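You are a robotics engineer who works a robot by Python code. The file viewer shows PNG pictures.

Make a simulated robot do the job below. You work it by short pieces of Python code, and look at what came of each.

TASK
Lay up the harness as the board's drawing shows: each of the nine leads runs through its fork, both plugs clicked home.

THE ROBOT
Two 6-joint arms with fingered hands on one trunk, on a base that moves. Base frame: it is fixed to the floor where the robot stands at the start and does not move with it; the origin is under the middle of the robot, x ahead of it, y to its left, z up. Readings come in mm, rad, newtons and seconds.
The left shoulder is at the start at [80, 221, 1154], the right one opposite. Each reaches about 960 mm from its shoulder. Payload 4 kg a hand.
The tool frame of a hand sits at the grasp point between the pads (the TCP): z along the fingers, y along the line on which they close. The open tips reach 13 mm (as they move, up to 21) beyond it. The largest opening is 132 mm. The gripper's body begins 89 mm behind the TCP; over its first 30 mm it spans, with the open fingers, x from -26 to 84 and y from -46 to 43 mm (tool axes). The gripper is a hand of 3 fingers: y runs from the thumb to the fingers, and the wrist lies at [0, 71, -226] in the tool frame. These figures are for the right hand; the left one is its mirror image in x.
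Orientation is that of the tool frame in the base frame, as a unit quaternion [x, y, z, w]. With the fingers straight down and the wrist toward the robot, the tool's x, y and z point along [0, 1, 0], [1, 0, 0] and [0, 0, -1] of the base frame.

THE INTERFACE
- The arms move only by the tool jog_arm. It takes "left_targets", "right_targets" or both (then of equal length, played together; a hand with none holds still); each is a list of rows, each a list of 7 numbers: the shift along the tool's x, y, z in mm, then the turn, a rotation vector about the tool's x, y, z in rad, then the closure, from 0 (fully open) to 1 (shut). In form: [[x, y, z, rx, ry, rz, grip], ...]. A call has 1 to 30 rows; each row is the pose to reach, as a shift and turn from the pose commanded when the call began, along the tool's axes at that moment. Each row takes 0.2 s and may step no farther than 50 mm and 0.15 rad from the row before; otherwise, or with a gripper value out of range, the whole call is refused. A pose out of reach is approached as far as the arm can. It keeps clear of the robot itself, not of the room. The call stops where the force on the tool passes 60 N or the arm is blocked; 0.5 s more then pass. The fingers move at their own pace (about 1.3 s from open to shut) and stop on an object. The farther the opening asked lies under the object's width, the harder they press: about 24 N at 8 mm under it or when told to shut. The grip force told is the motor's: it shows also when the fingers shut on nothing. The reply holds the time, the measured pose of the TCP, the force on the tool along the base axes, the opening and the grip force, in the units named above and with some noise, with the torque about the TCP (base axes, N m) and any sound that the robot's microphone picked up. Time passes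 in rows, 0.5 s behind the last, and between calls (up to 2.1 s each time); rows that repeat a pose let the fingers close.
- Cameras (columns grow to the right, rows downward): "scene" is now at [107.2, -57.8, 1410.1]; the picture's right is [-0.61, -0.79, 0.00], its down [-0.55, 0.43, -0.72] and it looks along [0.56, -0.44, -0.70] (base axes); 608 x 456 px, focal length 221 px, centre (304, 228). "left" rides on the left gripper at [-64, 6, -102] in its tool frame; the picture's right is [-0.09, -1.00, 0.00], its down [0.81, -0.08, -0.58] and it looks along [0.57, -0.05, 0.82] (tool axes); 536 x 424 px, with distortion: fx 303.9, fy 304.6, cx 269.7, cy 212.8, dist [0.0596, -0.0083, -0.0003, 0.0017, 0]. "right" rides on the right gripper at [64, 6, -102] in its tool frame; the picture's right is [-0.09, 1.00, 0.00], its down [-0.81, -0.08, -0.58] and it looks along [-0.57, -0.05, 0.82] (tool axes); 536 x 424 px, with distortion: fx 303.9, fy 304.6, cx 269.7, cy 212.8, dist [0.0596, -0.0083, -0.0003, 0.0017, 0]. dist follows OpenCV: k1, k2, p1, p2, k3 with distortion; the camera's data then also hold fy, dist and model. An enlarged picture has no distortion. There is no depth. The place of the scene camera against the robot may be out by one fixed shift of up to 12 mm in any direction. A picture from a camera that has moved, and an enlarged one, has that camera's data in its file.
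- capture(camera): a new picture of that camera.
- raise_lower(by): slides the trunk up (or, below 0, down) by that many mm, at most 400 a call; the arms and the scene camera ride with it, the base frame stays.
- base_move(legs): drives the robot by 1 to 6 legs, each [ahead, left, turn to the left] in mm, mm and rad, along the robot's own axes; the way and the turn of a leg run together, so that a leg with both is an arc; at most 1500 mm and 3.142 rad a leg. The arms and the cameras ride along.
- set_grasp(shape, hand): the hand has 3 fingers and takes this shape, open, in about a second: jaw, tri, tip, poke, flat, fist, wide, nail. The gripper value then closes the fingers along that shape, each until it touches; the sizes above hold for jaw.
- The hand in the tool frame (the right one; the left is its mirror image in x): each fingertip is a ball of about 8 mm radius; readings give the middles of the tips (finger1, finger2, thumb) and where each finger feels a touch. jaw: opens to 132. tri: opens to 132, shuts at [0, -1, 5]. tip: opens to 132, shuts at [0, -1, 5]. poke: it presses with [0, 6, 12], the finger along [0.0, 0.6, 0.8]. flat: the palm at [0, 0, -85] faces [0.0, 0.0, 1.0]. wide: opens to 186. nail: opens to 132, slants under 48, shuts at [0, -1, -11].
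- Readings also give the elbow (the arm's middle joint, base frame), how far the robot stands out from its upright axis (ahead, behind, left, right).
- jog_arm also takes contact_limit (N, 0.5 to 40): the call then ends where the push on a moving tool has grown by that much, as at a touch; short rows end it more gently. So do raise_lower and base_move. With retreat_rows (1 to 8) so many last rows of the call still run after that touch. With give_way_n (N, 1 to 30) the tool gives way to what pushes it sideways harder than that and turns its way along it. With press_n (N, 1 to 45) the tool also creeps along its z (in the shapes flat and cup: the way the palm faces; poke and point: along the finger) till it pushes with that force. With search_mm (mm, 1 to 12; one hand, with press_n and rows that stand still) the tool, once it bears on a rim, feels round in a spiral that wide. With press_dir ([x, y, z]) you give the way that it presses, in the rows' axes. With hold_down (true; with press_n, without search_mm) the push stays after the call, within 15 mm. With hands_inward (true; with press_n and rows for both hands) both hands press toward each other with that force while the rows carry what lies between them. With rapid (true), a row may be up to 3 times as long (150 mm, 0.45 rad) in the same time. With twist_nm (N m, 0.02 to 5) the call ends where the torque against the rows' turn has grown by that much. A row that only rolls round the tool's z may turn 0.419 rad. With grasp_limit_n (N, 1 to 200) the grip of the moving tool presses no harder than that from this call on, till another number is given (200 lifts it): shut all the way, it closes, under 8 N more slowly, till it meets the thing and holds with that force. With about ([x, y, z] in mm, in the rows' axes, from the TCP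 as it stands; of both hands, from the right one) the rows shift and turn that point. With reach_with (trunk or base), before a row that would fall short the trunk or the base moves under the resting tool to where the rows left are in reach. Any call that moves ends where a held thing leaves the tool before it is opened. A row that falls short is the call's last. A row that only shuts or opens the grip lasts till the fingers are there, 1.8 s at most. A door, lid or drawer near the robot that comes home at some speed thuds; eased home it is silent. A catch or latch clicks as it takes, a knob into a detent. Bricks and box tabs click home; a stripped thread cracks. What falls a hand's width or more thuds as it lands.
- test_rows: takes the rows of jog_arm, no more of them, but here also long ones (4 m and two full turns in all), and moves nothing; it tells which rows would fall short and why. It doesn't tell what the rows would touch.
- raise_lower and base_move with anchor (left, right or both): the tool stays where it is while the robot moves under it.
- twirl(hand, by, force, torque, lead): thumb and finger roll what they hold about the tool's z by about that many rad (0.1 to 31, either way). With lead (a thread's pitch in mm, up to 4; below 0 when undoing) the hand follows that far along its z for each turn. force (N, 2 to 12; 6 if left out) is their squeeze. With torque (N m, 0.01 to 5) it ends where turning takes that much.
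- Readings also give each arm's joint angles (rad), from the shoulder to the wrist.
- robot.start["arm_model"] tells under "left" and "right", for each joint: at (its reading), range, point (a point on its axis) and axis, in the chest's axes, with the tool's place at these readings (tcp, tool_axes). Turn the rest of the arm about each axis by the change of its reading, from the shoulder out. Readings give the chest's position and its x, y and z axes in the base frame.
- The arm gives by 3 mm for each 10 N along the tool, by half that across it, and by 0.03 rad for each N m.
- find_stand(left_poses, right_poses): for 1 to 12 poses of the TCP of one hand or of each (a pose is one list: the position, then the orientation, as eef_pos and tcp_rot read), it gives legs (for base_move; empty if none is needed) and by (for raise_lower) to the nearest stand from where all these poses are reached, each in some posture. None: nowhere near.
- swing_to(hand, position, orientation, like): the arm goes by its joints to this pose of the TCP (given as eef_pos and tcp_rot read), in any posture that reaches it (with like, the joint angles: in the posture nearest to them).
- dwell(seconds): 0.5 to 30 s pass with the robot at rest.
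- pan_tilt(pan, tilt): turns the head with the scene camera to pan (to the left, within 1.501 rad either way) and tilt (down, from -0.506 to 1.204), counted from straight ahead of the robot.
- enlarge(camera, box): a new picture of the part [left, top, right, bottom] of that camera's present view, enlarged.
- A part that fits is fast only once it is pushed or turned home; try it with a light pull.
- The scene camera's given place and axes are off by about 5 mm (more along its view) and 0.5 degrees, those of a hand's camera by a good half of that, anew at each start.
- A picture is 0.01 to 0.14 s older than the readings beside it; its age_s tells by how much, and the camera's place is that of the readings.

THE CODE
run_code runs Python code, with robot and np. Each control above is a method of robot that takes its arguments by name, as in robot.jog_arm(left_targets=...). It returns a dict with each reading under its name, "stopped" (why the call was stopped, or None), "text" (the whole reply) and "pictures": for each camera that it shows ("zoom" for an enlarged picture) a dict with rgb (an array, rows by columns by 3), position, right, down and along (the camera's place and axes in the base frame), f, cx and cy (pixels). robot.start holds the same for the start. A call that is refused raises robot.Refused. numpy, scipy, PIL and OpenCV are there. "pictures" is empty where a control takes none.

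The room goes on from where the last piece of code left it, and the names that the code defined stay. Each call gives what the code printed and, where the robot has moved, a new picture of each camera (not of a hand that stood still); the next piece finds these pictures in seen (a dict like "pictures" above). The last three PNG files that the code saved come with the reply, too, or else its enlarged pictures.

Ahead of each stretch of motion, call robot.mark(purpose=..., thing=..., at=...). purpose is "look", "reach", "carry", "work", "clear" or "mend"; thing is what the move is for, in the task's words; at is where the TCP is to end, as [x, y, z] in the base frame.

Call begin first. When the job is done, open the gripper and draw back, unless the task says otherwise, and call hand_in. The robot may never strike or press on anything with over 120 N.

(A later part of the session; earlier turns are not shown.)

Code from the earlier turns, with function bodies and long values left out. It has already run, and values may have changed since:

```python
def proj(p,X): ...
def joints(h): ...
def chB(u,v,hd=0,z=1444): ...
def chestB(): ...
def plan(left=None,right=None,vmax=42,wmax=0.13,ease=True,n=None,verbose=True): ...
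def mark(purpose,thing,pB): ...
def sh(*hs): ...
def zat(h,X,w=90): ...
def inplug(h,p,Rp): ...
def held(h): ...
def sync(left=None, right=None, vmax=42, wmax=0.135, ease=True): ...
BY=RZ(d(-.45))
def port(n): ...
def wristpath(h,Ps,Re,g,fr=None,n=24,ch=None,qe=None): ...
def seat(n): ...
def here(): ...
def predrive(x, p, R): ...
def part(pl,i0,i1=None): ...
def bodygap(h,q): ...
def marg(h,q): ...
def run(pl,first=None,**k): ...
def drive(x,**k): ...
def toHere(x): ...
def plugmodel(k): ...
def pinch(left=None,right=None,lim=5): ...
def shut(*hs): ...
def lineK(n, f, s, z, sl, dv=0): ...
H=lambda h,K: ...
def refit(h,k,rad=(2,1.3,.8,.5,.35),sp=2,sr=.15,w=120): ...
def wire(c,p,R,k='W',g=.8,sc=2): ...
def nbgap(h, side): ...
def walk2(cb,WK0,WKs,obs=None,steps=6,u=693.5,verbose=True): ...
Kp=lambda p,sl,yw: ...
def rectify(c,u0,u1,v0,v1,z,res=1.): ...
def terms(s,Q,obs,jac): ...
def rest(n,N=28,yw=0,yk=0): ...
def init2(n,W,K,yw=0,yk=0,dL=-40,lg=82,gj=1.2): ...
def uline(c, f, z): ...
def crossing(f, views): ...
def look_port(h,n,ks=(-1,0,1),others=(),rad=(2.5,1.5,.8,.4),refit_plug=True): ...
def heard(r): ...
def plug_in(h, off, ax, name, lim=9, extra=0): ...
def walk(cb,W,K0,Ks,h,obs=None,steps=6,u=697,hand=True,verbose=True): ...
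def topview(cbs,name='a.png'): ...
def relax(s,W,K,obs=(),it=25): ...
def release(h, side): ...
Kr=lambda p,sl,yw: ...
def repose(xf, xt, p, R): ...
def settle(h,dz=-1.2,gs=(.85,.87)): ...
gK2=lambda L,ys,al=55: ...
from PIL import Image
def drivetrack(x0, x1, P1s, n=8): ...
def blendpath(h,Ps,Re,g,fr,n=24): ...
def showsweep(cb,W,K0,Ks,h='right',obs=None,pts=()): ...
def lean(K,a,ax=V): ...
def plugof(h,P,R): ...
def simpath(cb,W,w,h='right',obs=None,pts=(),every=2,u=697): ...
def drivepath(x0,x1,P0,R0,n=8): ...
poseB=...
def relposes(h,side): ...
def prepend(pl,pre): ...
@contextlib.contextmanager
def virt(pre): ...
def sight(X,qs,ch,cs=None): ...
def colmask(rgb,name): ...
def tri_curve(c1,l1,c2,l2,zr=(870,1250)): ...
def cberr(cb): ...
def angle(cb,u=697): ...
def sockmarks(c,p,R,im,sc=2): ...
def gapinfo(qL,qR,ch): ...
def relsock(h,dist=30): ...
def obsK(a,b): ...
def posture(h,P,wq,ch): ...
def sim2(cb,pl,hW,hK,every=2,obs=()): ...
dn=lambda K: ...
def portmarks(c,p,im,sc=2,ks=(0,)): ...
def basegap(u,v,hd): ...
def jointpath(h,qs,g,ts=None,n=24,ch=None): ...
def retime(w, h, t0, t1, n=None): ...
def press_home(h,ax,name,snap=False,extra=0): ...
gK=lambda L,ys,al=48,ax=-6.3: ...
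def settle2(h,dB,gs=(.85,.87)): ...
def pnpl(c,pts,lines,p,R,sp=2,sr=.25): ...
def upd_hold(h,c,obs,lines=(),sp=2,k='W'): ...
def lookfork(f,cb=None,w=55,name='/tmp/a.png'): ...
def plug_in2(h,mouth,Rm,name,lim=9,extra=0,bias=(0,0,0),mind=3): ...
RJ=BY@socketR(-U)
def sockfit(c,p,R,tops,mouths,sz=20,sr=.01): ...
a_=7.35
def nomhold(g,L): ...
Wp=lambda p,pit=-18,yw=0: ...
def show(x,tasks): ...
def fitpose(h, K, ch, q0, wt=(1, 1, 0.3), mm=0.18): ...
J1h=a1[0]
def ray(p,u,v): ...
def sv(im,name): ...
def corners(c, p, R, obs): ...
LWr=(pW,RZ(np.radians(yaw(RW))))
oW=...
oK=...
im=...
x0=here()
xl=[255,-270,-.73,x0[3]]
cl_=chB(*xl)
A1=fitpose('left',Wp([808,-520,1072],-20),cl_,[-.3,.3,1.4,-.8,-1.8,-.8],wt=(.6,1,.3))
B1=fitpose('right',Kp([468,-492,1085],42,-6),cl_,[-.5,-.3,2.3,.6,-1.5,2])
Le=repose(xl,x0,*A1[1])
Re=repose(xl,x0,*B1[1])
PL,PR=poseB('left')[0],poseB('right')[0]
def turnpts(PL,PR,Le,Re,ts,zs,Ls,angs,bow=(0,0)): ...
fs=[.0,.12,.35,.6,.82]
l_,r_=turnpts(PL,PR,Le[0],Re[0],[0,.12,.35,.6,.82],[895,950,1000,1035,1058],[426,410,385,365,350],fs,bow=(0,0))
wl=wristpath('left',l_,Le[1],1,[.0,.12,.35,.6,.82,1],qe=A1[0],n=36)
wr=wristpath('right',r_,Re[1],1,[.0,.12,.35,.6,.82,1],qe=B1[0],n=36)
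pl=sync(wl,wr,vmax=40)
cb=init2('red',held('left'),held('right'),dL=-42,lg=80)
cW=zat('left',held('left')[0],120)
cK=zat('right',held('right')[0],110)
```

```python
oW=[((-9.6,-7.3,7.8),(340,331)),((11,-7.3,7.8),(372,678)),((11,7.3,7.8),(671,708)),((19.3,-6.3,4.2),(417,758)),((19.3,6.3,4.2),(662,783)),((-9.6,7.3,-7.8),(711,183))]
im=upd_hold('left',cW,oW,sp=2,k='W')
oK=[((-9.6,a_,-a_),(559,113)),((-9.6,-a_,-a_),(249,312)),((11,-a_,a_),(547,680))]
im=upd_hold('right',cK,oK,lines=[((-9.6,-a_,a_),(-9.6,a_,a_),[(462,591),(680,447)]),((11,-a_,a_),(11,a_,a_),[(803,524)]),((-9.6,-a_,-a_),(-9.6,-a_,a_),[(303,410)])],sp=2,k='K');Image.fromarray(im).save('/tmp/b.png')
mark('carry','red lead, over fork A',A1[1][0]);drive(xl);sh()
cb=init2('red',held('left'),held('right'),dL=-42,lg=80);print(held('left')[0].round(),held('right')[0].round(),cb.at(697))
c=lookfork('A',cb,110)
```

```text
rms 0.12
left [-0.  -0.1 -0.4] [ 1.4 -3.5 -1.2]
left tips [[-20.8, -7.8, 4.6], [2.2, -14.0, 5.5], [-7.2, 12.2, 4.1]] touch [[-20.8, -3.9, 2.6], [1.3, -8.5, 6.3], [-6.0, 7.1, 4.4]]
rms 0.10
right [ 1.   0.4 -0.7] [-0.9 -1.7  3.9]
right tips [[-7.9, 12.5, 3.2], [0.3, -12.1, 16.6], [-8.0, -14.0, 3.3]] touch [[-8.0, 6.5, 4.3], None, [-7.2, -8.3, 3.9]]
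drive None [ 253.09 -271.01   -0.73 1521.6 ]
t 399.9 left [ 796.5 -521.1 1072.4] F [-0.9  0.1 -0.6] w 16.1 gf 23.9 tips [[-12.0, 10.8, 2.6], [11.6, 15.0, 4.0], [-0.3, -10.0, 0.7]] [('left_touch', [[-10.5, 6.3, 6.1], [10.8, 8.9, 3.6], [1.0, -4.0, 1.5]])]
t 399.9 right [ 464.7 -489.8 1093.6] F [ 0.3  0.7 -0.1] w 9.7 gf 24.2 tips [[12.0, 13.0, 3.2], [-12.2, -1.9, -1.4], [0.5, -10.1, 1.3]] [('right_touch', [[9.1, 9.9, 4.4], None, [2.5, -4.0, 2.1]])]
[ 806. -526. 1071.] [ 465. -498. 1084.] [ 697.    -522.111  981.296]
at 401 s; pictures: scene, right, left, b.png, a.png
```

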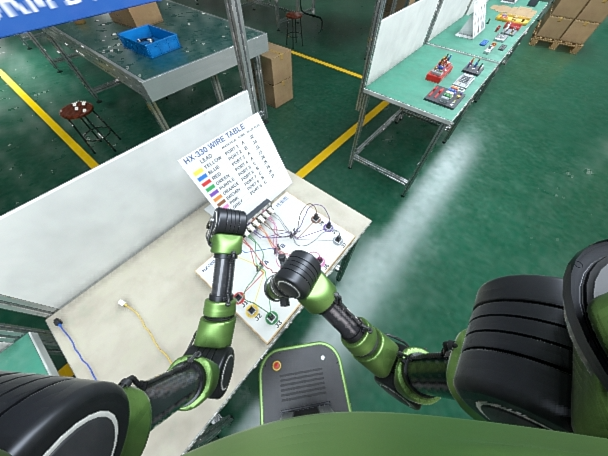

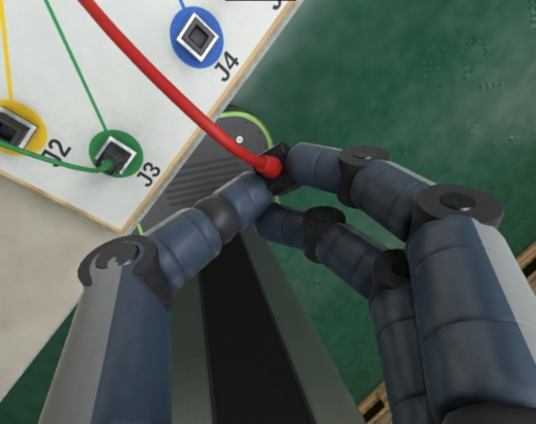

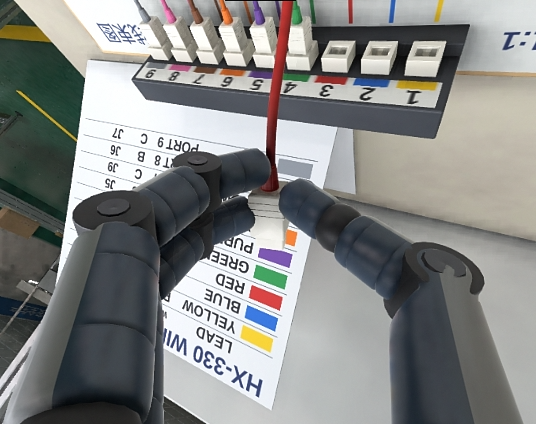

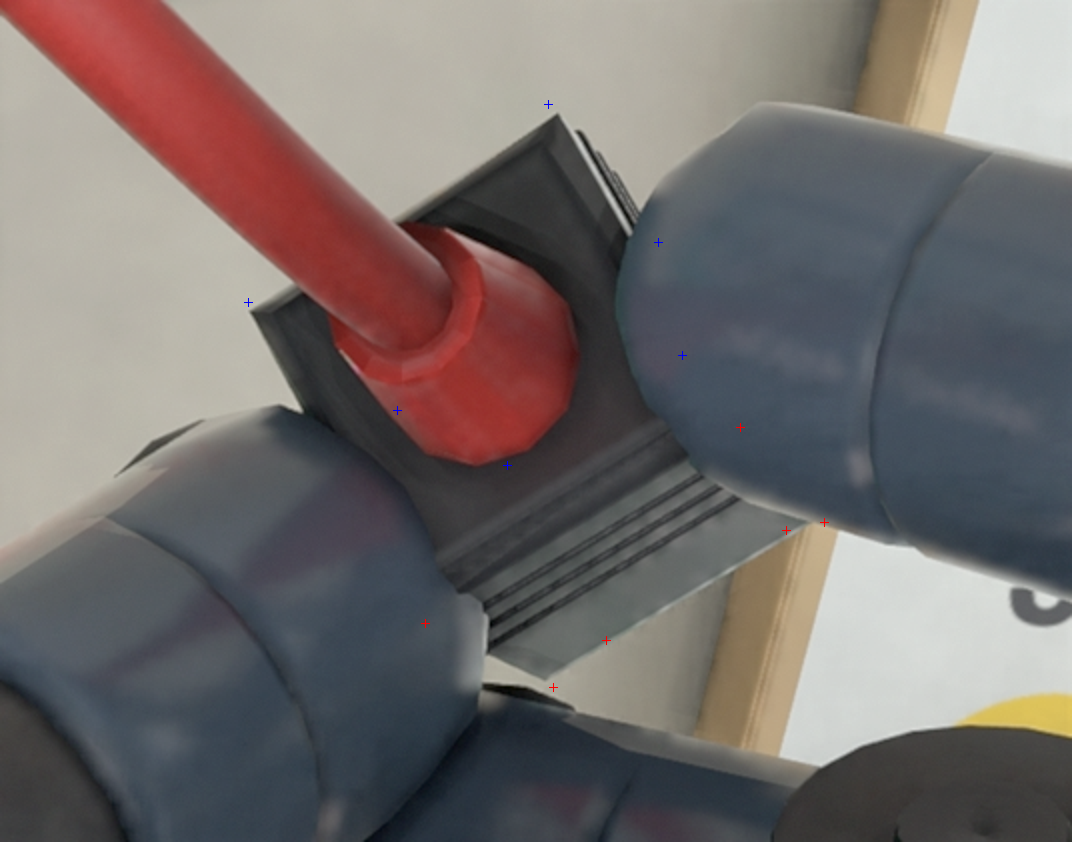

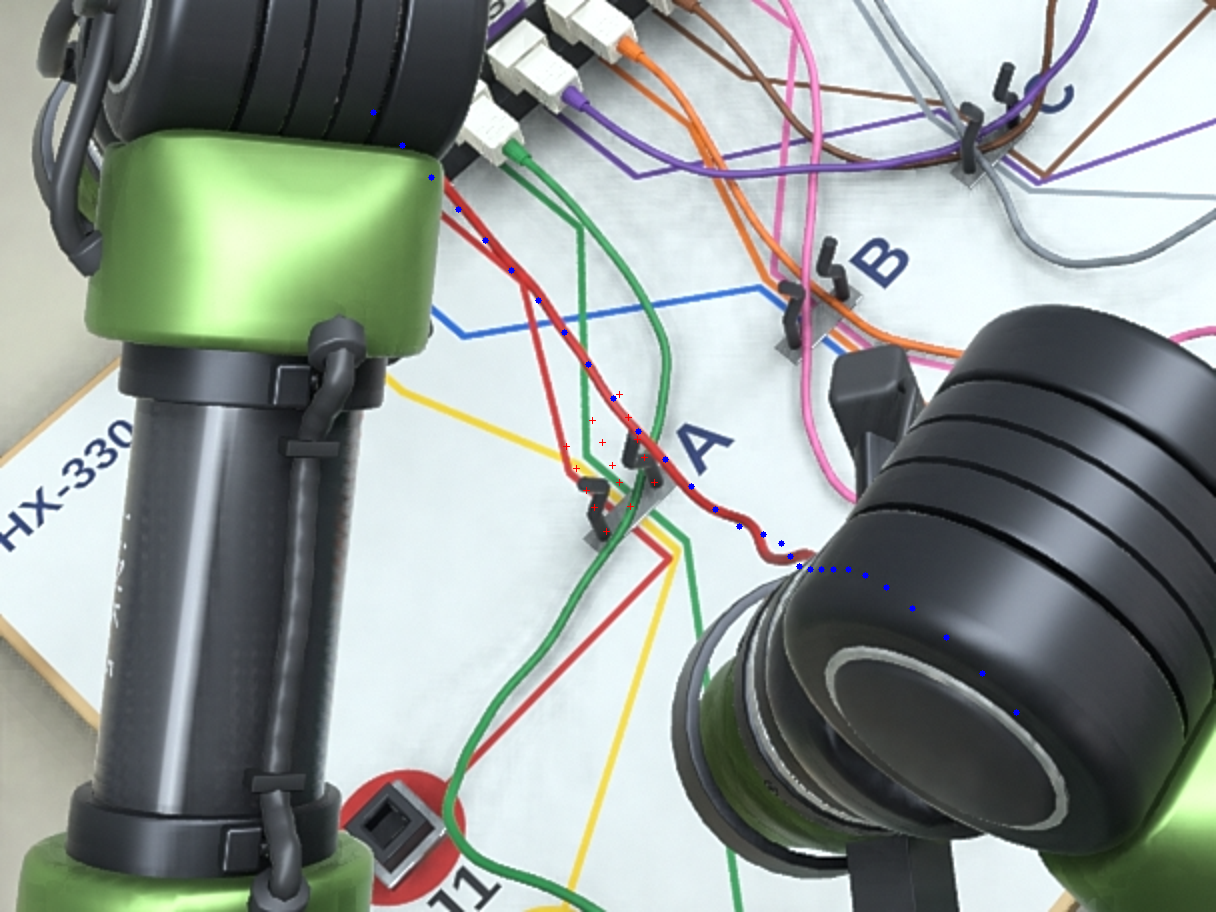

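```python
W0,K0=held('left'),held('right');print(W0[1].round(2),K0[1].round(2));ch=chestB()
qL,qR=joints('left'),joints('right')
A2=fitpose('left',Wp([806,-517,1030],-22),ch,qL,wt=(.6,1,.3));B2=fitpose('right',Kp([465,-492,1045],47,-4),ch,qR)
A3=fitpose('left',Wp([808,-518,965],-16),ch,qL,wt=(.6,1,.3));B3=fitpose('right',Kp([465,-491,995],47,-4),ch,qR)
Wpre=(seat(3)[0]+[-1.3,1,0]+BY@np.array([-19,1.5,2]),BY);A4=fitpose('left',Wpre,ch,qL,wt=(5,5,5));B4=fitpose('right',Kp([490,-480,990],52,-8),ch,qR)
print([gapinfo(a[0],b[0],ch) for a,b in((A2,B2),(A3,B3),(A4,B4))])
cb2,tr=walk2(cb,(W0,K0),[(A2[2],B2[2]),(A3[2],B3[2]),(A4[2],B4[2])],(),u=697)
print(cb2.X.round()[::2].tolist());print(nbgap('left',-1))
```

```text
[[ 0.89  0.14 -0.44]
 [-0.01  0.96  0.29]
 [ 0.46 -0.26  0.85]] [[-0.69 -0.26 -0.68]
 [ 0.04 -0.94  0.33]
 [-0.73  0.2   0.66]]
left [-0.23  0.08  1.86 -0.61 -1.83 -0.85] m 0.18 [ 806. -517. 1030.] nose [ 0.91 -0.    0.41] top [-0.4   0.22  0.89]
right [-0.62 -0.22  2.32  0.52 -1.76  2.17] m 0.24 [ 465. -492. 1045.] nose [-0.68  0.05 -0.73] top [-0.73  0.05  0.68]
left [-0.21  0.15  1.63 -0.56 -1.83 -0.82] m 0.18 [ 808. -518.  965.] nose [ 0.96 -0.    0.29] top [-0.29  0.13  0.95]
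right [-0.62 -0.27  2.21  0.51 -1.62  2.09] m 0.36 [ 465. -491.  995.] nose [-0.68  0.05 -0.73] top [-0.73  0.05  0.68]
left [-0.15  0.47  1.03 -0.41 -1.81 -0.85] m 0.19 [ 827. -552.  901.] nose [ 1.   -0.01  0.  ] top [-0.  0.  1.]
right [-0.68 -0.27  2.18  0.46 -1.46  2.15] m 0.38 [ 490. -480.  990.] nose [-0.61  0.09 -0.79] top [-0.78  0.11  0.62]
[(83, 1, 4), (78, 1, 4), (79, 1, 4)]
[ 806. -517. 1030.] [ 465. -492. 1045.] [(-520, 975), (-520, 968), (-518, 962), (-517, 955), (-516, 949), (-515, 942)] T 245
[ 808. -518.  965.] [ 465. -491.  995.] [(-515, 933), (-515, 924), (-515, 915), (-516, 906), (-516, 897), (-516, 888)] T 244
[ 827. -552.  901.] [ 490. -480.  990.] [(-520, 882), (-526, 878), (-535, 876), (-545, 874), (-553, 873), (-561, 871)] T 197
[[806.0, -552.0, 901.0], [777.0, -553.0, 897.0], [750.0, -557.0, 887.0], [723.0, -561.0, 878.0], [695.0, -561.0, 871.0], [666.0, -556.0, 870.0], [638.0, -551.0, 875.0], [614.0, -543.0, 890.0], [597.0, -537.0, 912.0], [589.0, -525.0, 937.0], [581.0, -516.0, 963.0], [570.0, -509.0, 989.0], [552.0, -499.0, 1010.0], [527.0, -488.0, 1018.0], [502.0, -482.0, 1006.0]]
[9.4, -1.2, 28.5]
at 401 s; pictures: none, as the robot has not moved
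```

```python
pl=plan(left=[(*A2[1],1)],right=[(*B2[1],1)],vmax=25)
mark('carry','red lead, into fork A',A2[1][0]);r=run(pl);sh()
cb=walk2(cb,(W0,K0),[(held('left'),held('right'))],(),u=697)[0];W0,K0=held('left'),held('right')
c=lookfork('A',cb,55)
```

```text
left rows 4 ikerr 0.000 marg 0.18 dq 0.04 low 194 qend [-0.23  0.08  1.86 -0.61 -1.83 -0.85]
right rows 4 ikerr 0.000 marg 0.18 dq 0.13 low 252 qend [-0.62 -0.22  2.32  0.52 -1.76  2.17]
armgap 69
['stops so far: 1']
t 403.3 left [ 797.2 -511.3 1031.4] F [-0.7 -0.6  0.4] w 16.0 gf 23.7 tips [[-12.2, 9.9, 3.8], [11.6, 15.0, 4.0], [-0.3, -10.0, 0.7]] [('left_touch', [[-10.6, 5.6, 7.0], [11.3, 10.5, 2.5], [0.8, -4.4, 1.5]])]
t 403.3 right [ 465.  -488.2 1055.7] F [-0.5 -0.6 -0.9] w 8.5 gf 24.0 tips [[11.6, 11.6, 3.6], [-12.0, -3.7, -1.2], [0.1, -10.8, 4.1]] [('right_touch', [[9.3, 8.1, 2.8], None, [2.0, -6.3, 3.5]])]
[ 807. -515. 1029.] [ 467. -494. 1045.] [(-520, 975), (-519, 968), (-517, 961), (-516, 954), (-514, 948), (-513, 941)] T 245
at 405 s; pictures: scene, right, left, a.png
```

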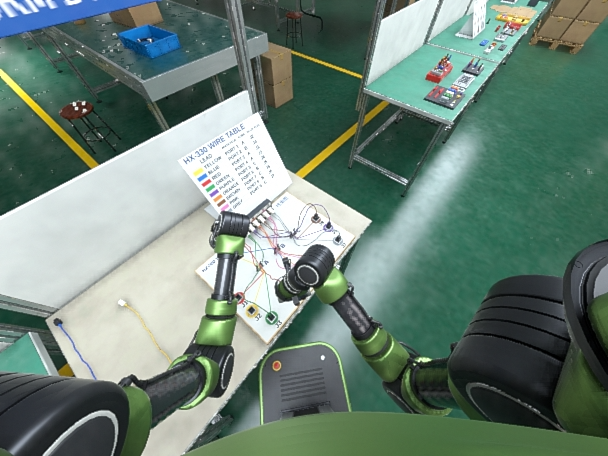

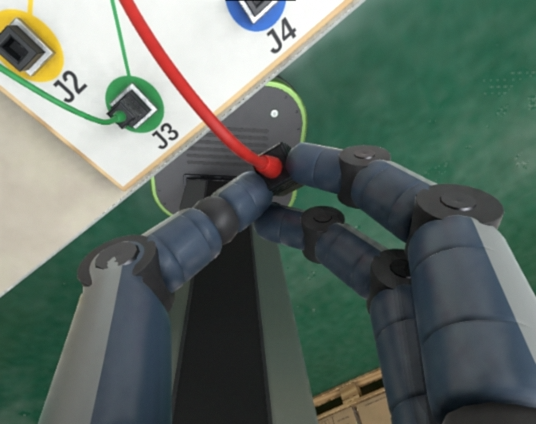

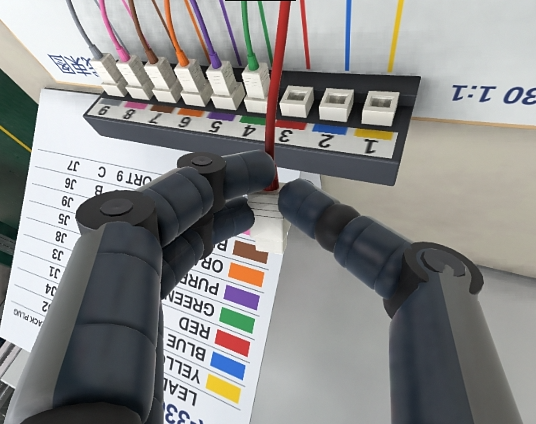

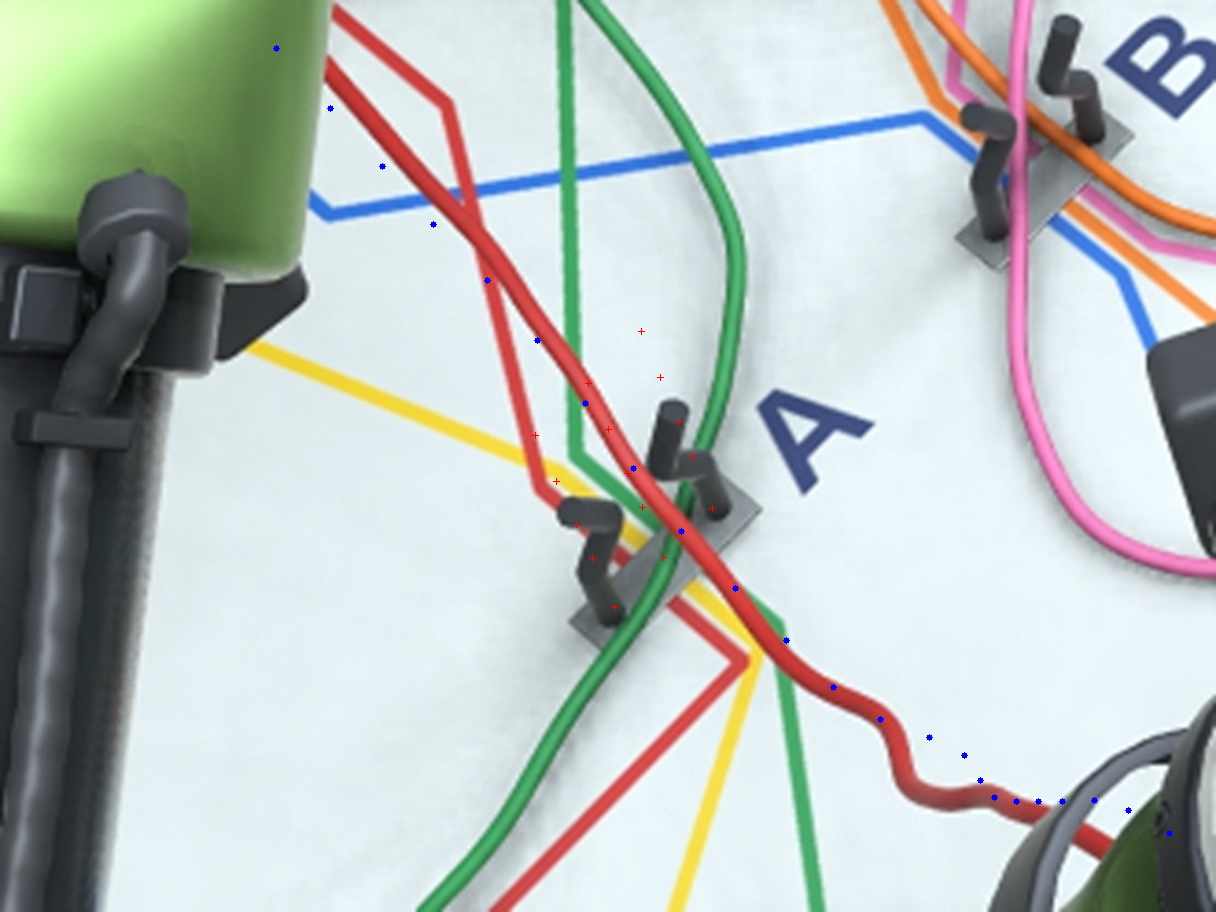

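```python
cW=zat('left',held('left')[0],120);cK=zat('right',held('right')[0],110)
Image.fromarray(wire(cW,*held('left'),'W',.9)).save('/tmp/a.png');Image.fromarray(wire(cK,*held('right'),'K',.55)).save('/tmp/b.png');inplug('right',*held('right'))
```

```text
right tips [[-8.6, 10.4, 3.9], [-0.4, -14.4, 15.3], [-5.9, -14.5, 1.4]] touch [[-8.5, 6.2, 4.4], None, [-6.5, -9.7, 2.5]]
at 409 s; pictures: a.png, b.png
```

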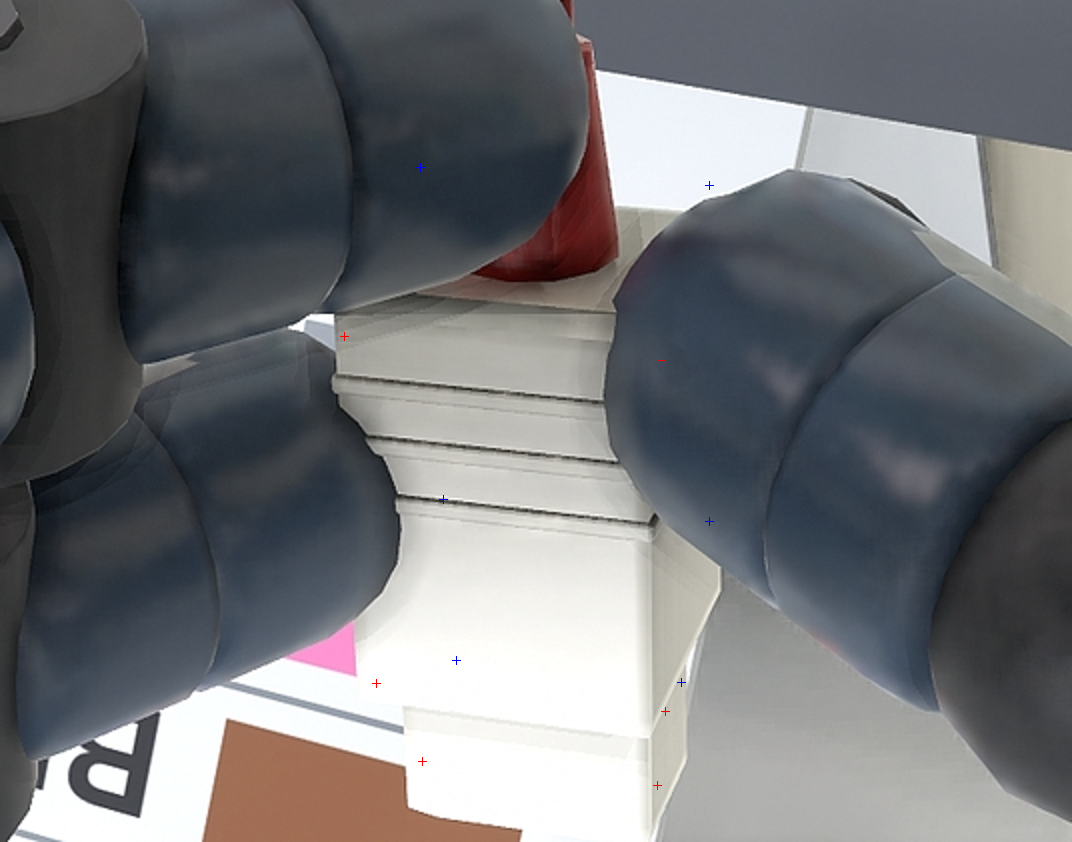

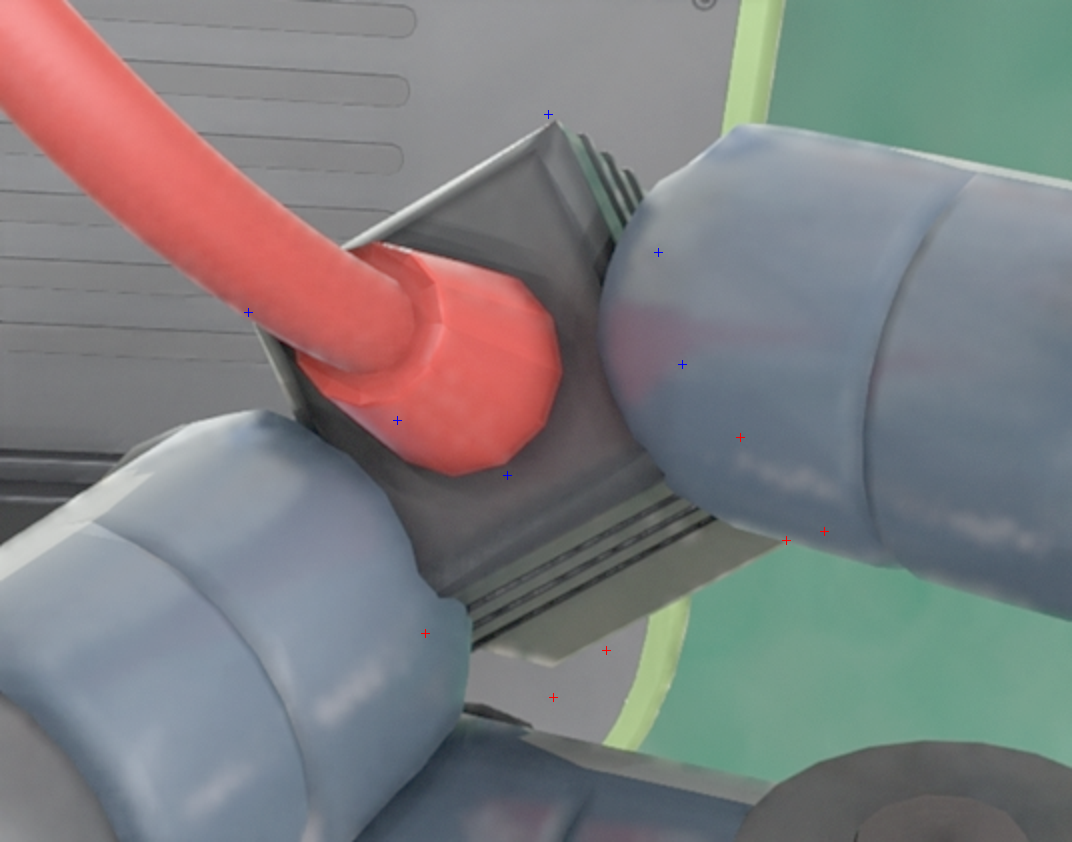

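```python
oK=[((-9.6,a_,-a_),(556,120)),((11,-a_,a_),(553,665))]
im=upd_hold('right',cK,oK,lines=[((-9.6,-a_,a_),(-9.6,a_,a_),[(445,597),(662,476)]),((11,-a_,a_),(11,a_,a_),[(783,543)]),((-9.6,-a_,-a_),(-9.6,-a_,a_),[(255,325),(296,415)]),((-9.6,-a_,-a_),(-9.6,a_,-a_),[(345,246)]),((-9.6,-a_,a_),(11,-a_,a_),[(485,652)])],sp=2,k='K');Image.fromarray(im).save('/tmp/b.png')
cW=zat('left',held('left')[0]+held('left')[1][:,0]*5,130);Image.fromarray(wire(cW,*held('left'),'W',1.6)).save('/tmp/a.png')
```

```text
rms 0.04
right [-0.7  0.4 -0.1] [4.5 0.9 4.8]
right tips [[-7.0, 11.0, 3.0], [-1.1, -13.5, 16.5], [-6.4, -14.2, 2.5]] touch [[-7.3, 6.8, 3.9], None, [-6.7, -9.4, 3.2]]
at 412 s; pictures: b.png, a.png
```

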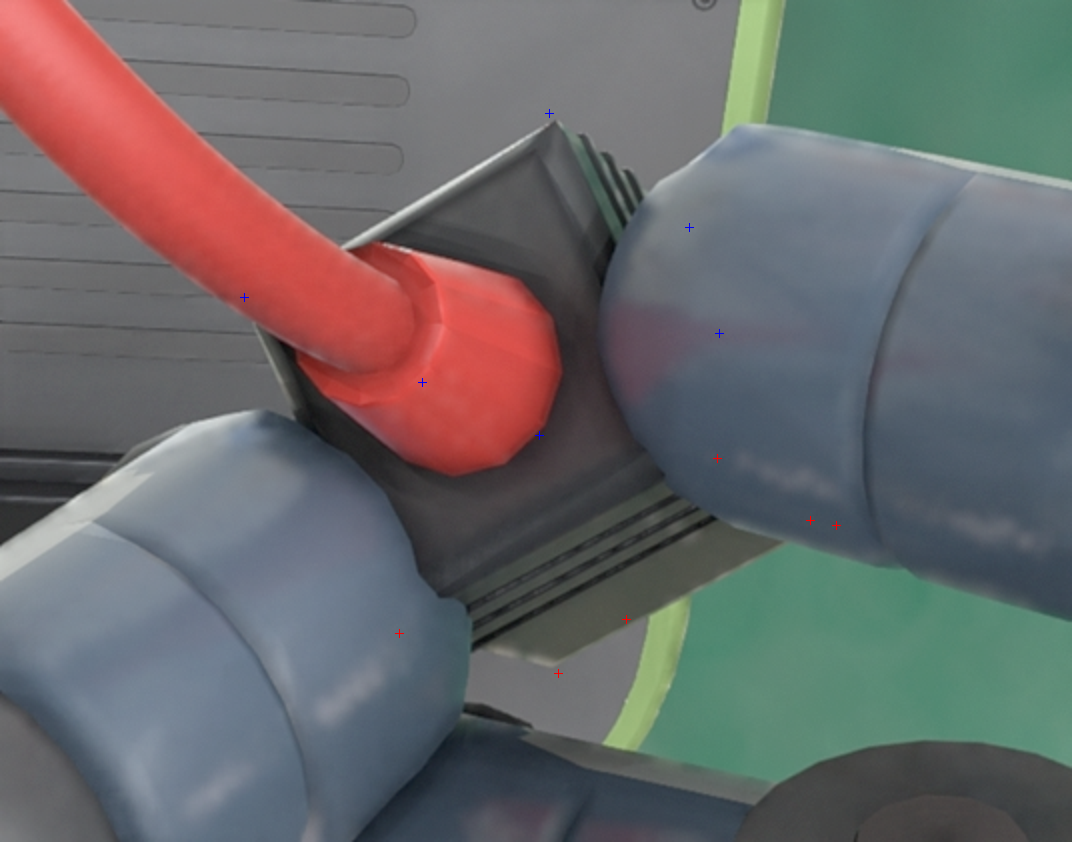

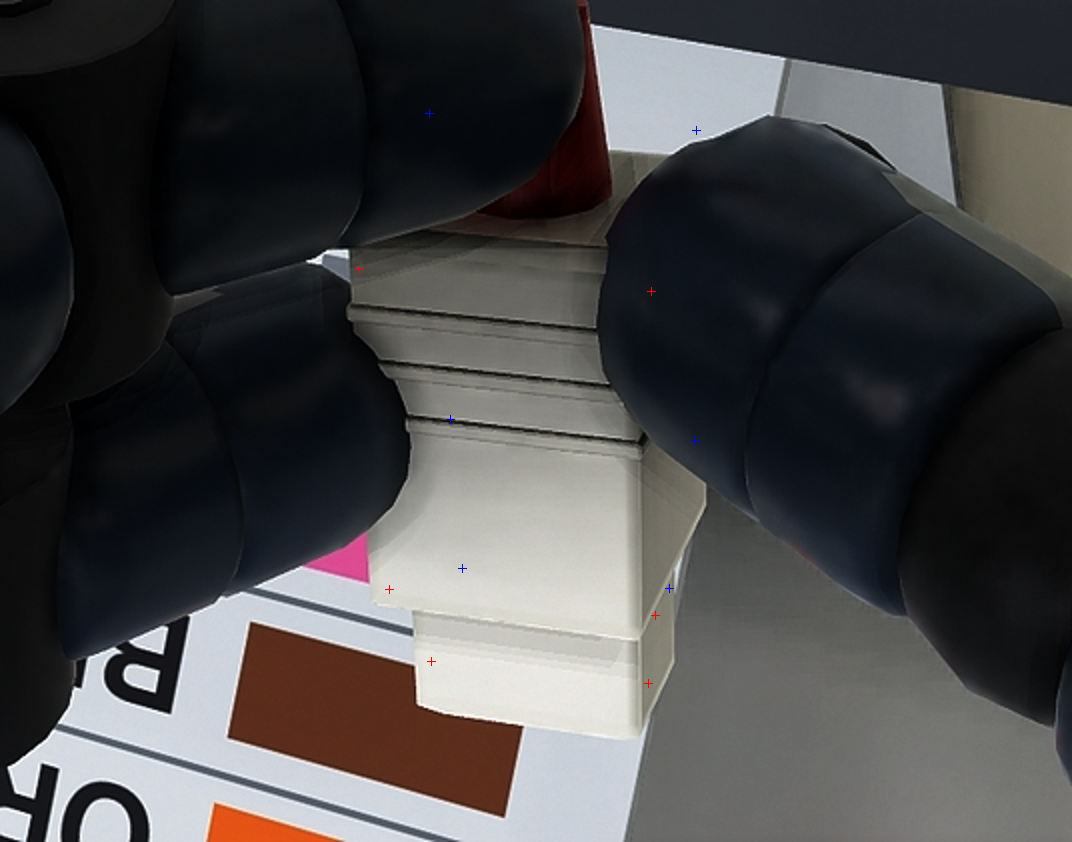

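```python
oW=[((11,-7.3,7.8),(371,601)),((11,7.3,7.8),(641,638)),((19.3,-6.3,4.2),(417,704)),((19.3,6.3,4.2),(640,738)),((11,7.3,-7.8),(706,500)),((19.3,6.3,-4.2),(675,660))]
im=upd_hold('left',cW,oW,lines=[((-9.6,-7.3,7.8),(11,-7.3,7.8),[(350,262)]),((-9.6,7.3,7.8),(11,7.3,7.8),[(641,470)]),((-9.6,-7.3,7.8),(-9.6,7.3,7.8),[(420,255),(595,275)])],sp=2,k='W');Image.fromarray(im).save('/tmp/a.png')
print(nbgap('left',-1))
W0,K0=held('left'),held('right');print(W0[1].round(2),K0[1].round(2));ch=chestB()
qL,qR=joints('left'),joints('right')
A3=fitpose('left',Wp([808,-517,960],-20),ch,qL,wt=(.6,1,.3));B3=fitpose('right',Kp([465,-492,992],47,-4),ch,qR)
A4=fitpose('left',Wpre,ch,qL,wt=(5,5,5));B4=fitpose('right',Kp([488,-482,990],52,-8),ch,qR)
print([gapinfo(a[0],b[0],ch) for a,b in((A3,B3),(A4,B4))]);print(A4[1][1].round(2))
cb=walk2(cb,(W0,K0),[(W0,K0)],(),u=697)[0]
cb2,tr=walk2(cb,(W0,K0),[(A3[2],B3[2]),(A4[2],B4[2])],(),u=697)
```

```text
rms 0.13
left [0.5 0.3 1.2] [ 5.2 -9.7  1.5]
left tips [[-21.3, -5.5, 7.3], [1.5, -14.1, 5.9], [-6.8, 12.4, 3.0]] touch [[-19.7, -2.6, 2.8], [2.0, -9.3, 6.0], [-6.5, 6.7, 3.8]]
[10.8, -0.5, 28.7]
[[ 0.83  0.03 -0.55]
 [ 0.05  0.99  0.13]
 [ 0.55 -0.14  0.82]] [[-0.68 -0.07 -0.73]
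 [-0.04 -0.99  0.13]
 [-0.74  0.12  0.67]]
left [-0.15  0.17  1.6  -0.47 -1.83 -0.92] m 0.18 [ 808. -517.  960.] nose [ 0.94 -0.    0.35] top [-0.35  0.07  0.93]
right [-0.52 -0.26  2.17  0.64 -1.66  2.05] m 0.35 [ 465. -492.  992.] nose [-0.68  0.05 -0.73] top [-0.73  0.05  0.68]
left [-0.06  0.51  0.96 -0.26 -1.8  -0.98] m 0.21 [ 827. -552.  901.] nose [ 1.   -0.01  0.  ] top [ 0. -0.  1.]
right [-0.57 -0.27  2.17  0.61 -1.5   2.08] m 0.40 [ 488. -482.  990.] nose [-0.61  0.09 -0.79] top [-0.78  0.11  0.62]
[(100, 1, 4), (113, 1, 4)]
[[ 0.98 -0.12 -0.15]
 [-0.16 -0.95 -0.27]
 [-0.11  0.29 -0.95]]
[ 807. -515. 1031.] [ 467. -494. 1046.] [(-514, 938), (-514, 938), (-514, 938), (-514, 938), (-514, 938), (-514, 938)] T 250
[ 808. -517.  960.] [ 465. -492.  992.] [(-514, 928), (-514, 919), (-515, 909), (-515, 900), (-515, 891), (-516, 882)] T 246
[ 827. -552.  901.] [ 488. -482.  990.] [(-521, 878), (-529, 877), (-538, 875), (-546, 874), (-554, 873), (-560, 871)] T 197
at 412 s; pictures: a.png
```

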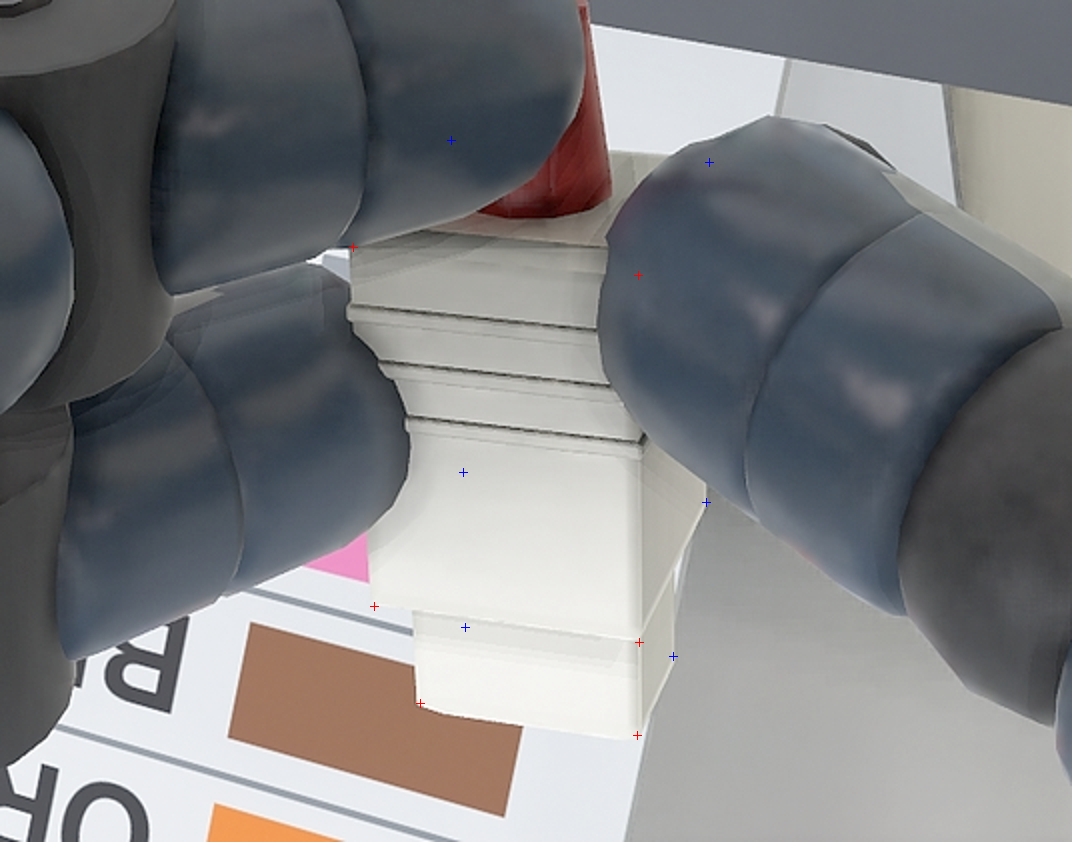

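```python
pl=plan(left=[(*A3[1],1)],right=[(*B3[1],1)],vmax=16)
mark('carry','red lead, into fork A',A3[1][0]);r=run(pl);sh()
cb=walk2(cb,(W0,K0),[(held('left'),held('right'))],(),u=697)[0];W0,K0=held('left'),held('right')
c=lookfork('A',cb,45)
```

```text
left rows 6 ikerr 0.000 marg 0.18 dq 0.06 low 149 qend [-0.15  0.17  1.6  -0.47 -1.83 -0.92]
right rows 6 ikerr 0.000 marg 0.25 dq 0.03 low 200 qend [-0.52 -0.26  2.17  0.64 -1.66  2.05]
armgap 85
['stops so far: 1']
t 413.9 left [ 799.  -513.2  963. ] F [ 0.5  0.4 -0.2] w 15.2 gf 24.2 tips [[-11.8, 9.5, 1.9], [11.6, 15.0, 4.0], [-0.3, -10.0, 0.7]] [('left_touch', [[-10.7, 6.1, 9.2], [11.0, 9.4, 3.9], [1.0, -4.1, 2.6]])]
t 413.9 right [ 462.6 -486.2 1003.5] F [0.5 0.7 0.7] w 8.7 gf 24.3 tips [[11.7, 13.9, 4.4], [-12.0, -3.7, -1.2], [0.4, -10.8, 2.3]] [('right_touch', [[9.3, 9.0, 4.8], None, [2.0, -5.2, 2.7]])]
[ 808. -517.  960.] [ 465. -491.  993.] [(-514, 928), (-514, 919), (-514, 910), (-515, 900), (-515, 891), (-515, 882)] T 247
at 415 s; pictures: scene, right, left, a.png
```

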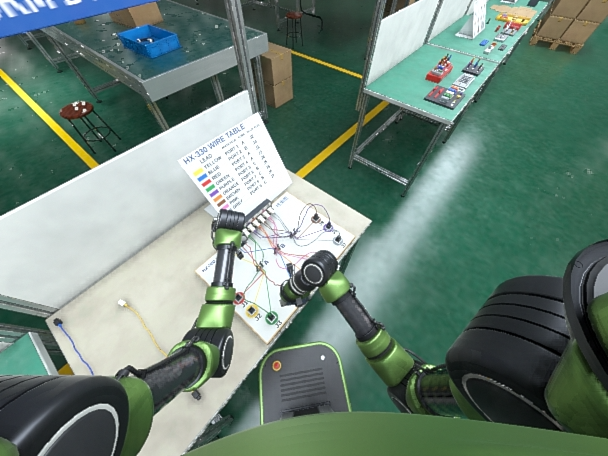

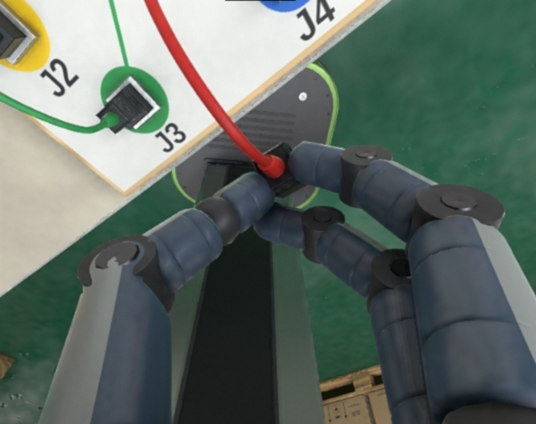

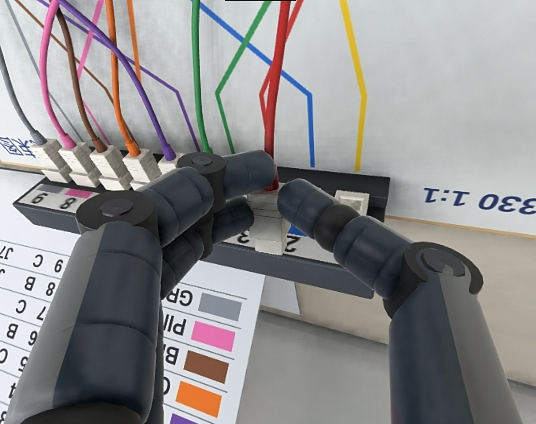

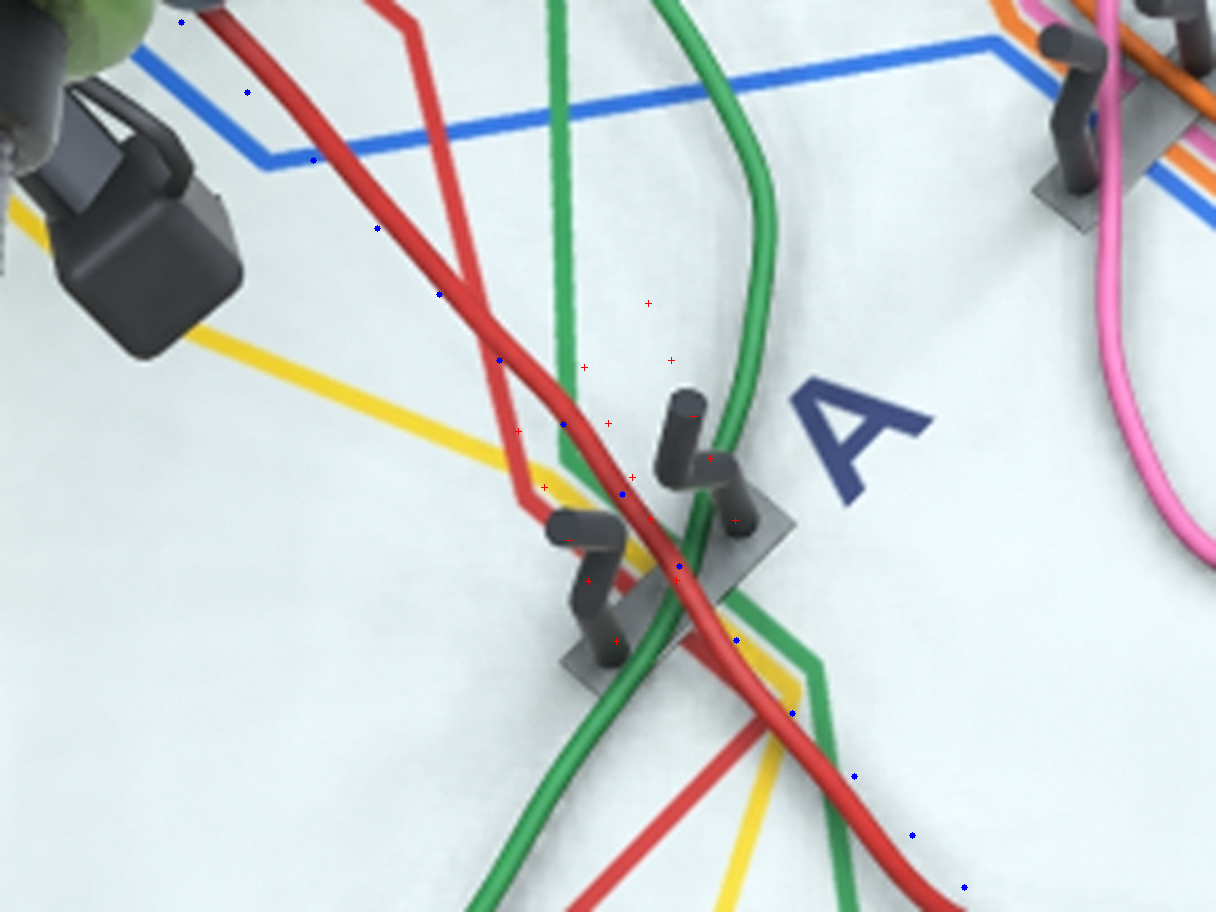

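```python
Am=fitpose('left',Wp([816,-536,922],-8),ch,qL,wt=(2,2,2))
pl=plan(left=[(*Am[1],1),(*A4[1],1)],right=[(*B4[1],1)],vmax=20)
mark('carry','red lead, white plug to port 3',A4[1][0]);r=run(pl);sh()
p3=port(3)+[-1.3,1,0];p,R=held('left');cW=zat('left',p+R[:,0]*14,150)
Image.fromarray(portmarks(cW,p3,wire(cW,p,R,'W',1.5),ks=(0,1))).save('/tmp/b.png');c=lookfork('A',None,45)
```

```text
left [-0.1   0.33  1.3  -0.35 -1.83 -0.96] m 0.18 [ 816. -536.  922.] nose [ 0.99 -0.01  0.16] top [-0.16  0.03  0.99]
left rows 5 ikerr 0.000 marg 0.17 dq 0.18 low 99 qend [-0.06  0.51  0.96 -0.26 -1.8  -0.98]
right rows 5 ikerr 0.000 marg 0.37 dq 0.04 low 197 qend [-0.57 -0.27  2.17  0.61 -1.5   2.08]
armgap 97
['stops so far: 1']
t 417.5 left [ 818.7 -551.5  909. ] F [ 0.7  0.2 -0.4] w 15.2 gf 24.2 tips [[-11.8, 9.5, 1.9], [11.9, 14.7, 5.1], [-0.4, -8.8, 0.8]] [('left_touch', [[-10.5, 6.0, 9.8], [10.9, 10.3, 2.6], [0.9, -3.8, 1.3]])]
t 417.5 right [ 487.1 -478.2 1000.5] F [-0.3 -0.5 -1. ] w 8.7 gf 24.0 tips [[11.7, 13.9, 4.4], [-12.0, -3.7, -1.2], [0.4, -10.8, 2.3]] [('right_touch', [[8.9, 9.3, 4.2], None, [2.2, -5.3, 1.7]])]
at 418 s; pictures: scene, right, left, b.png, a.png
```

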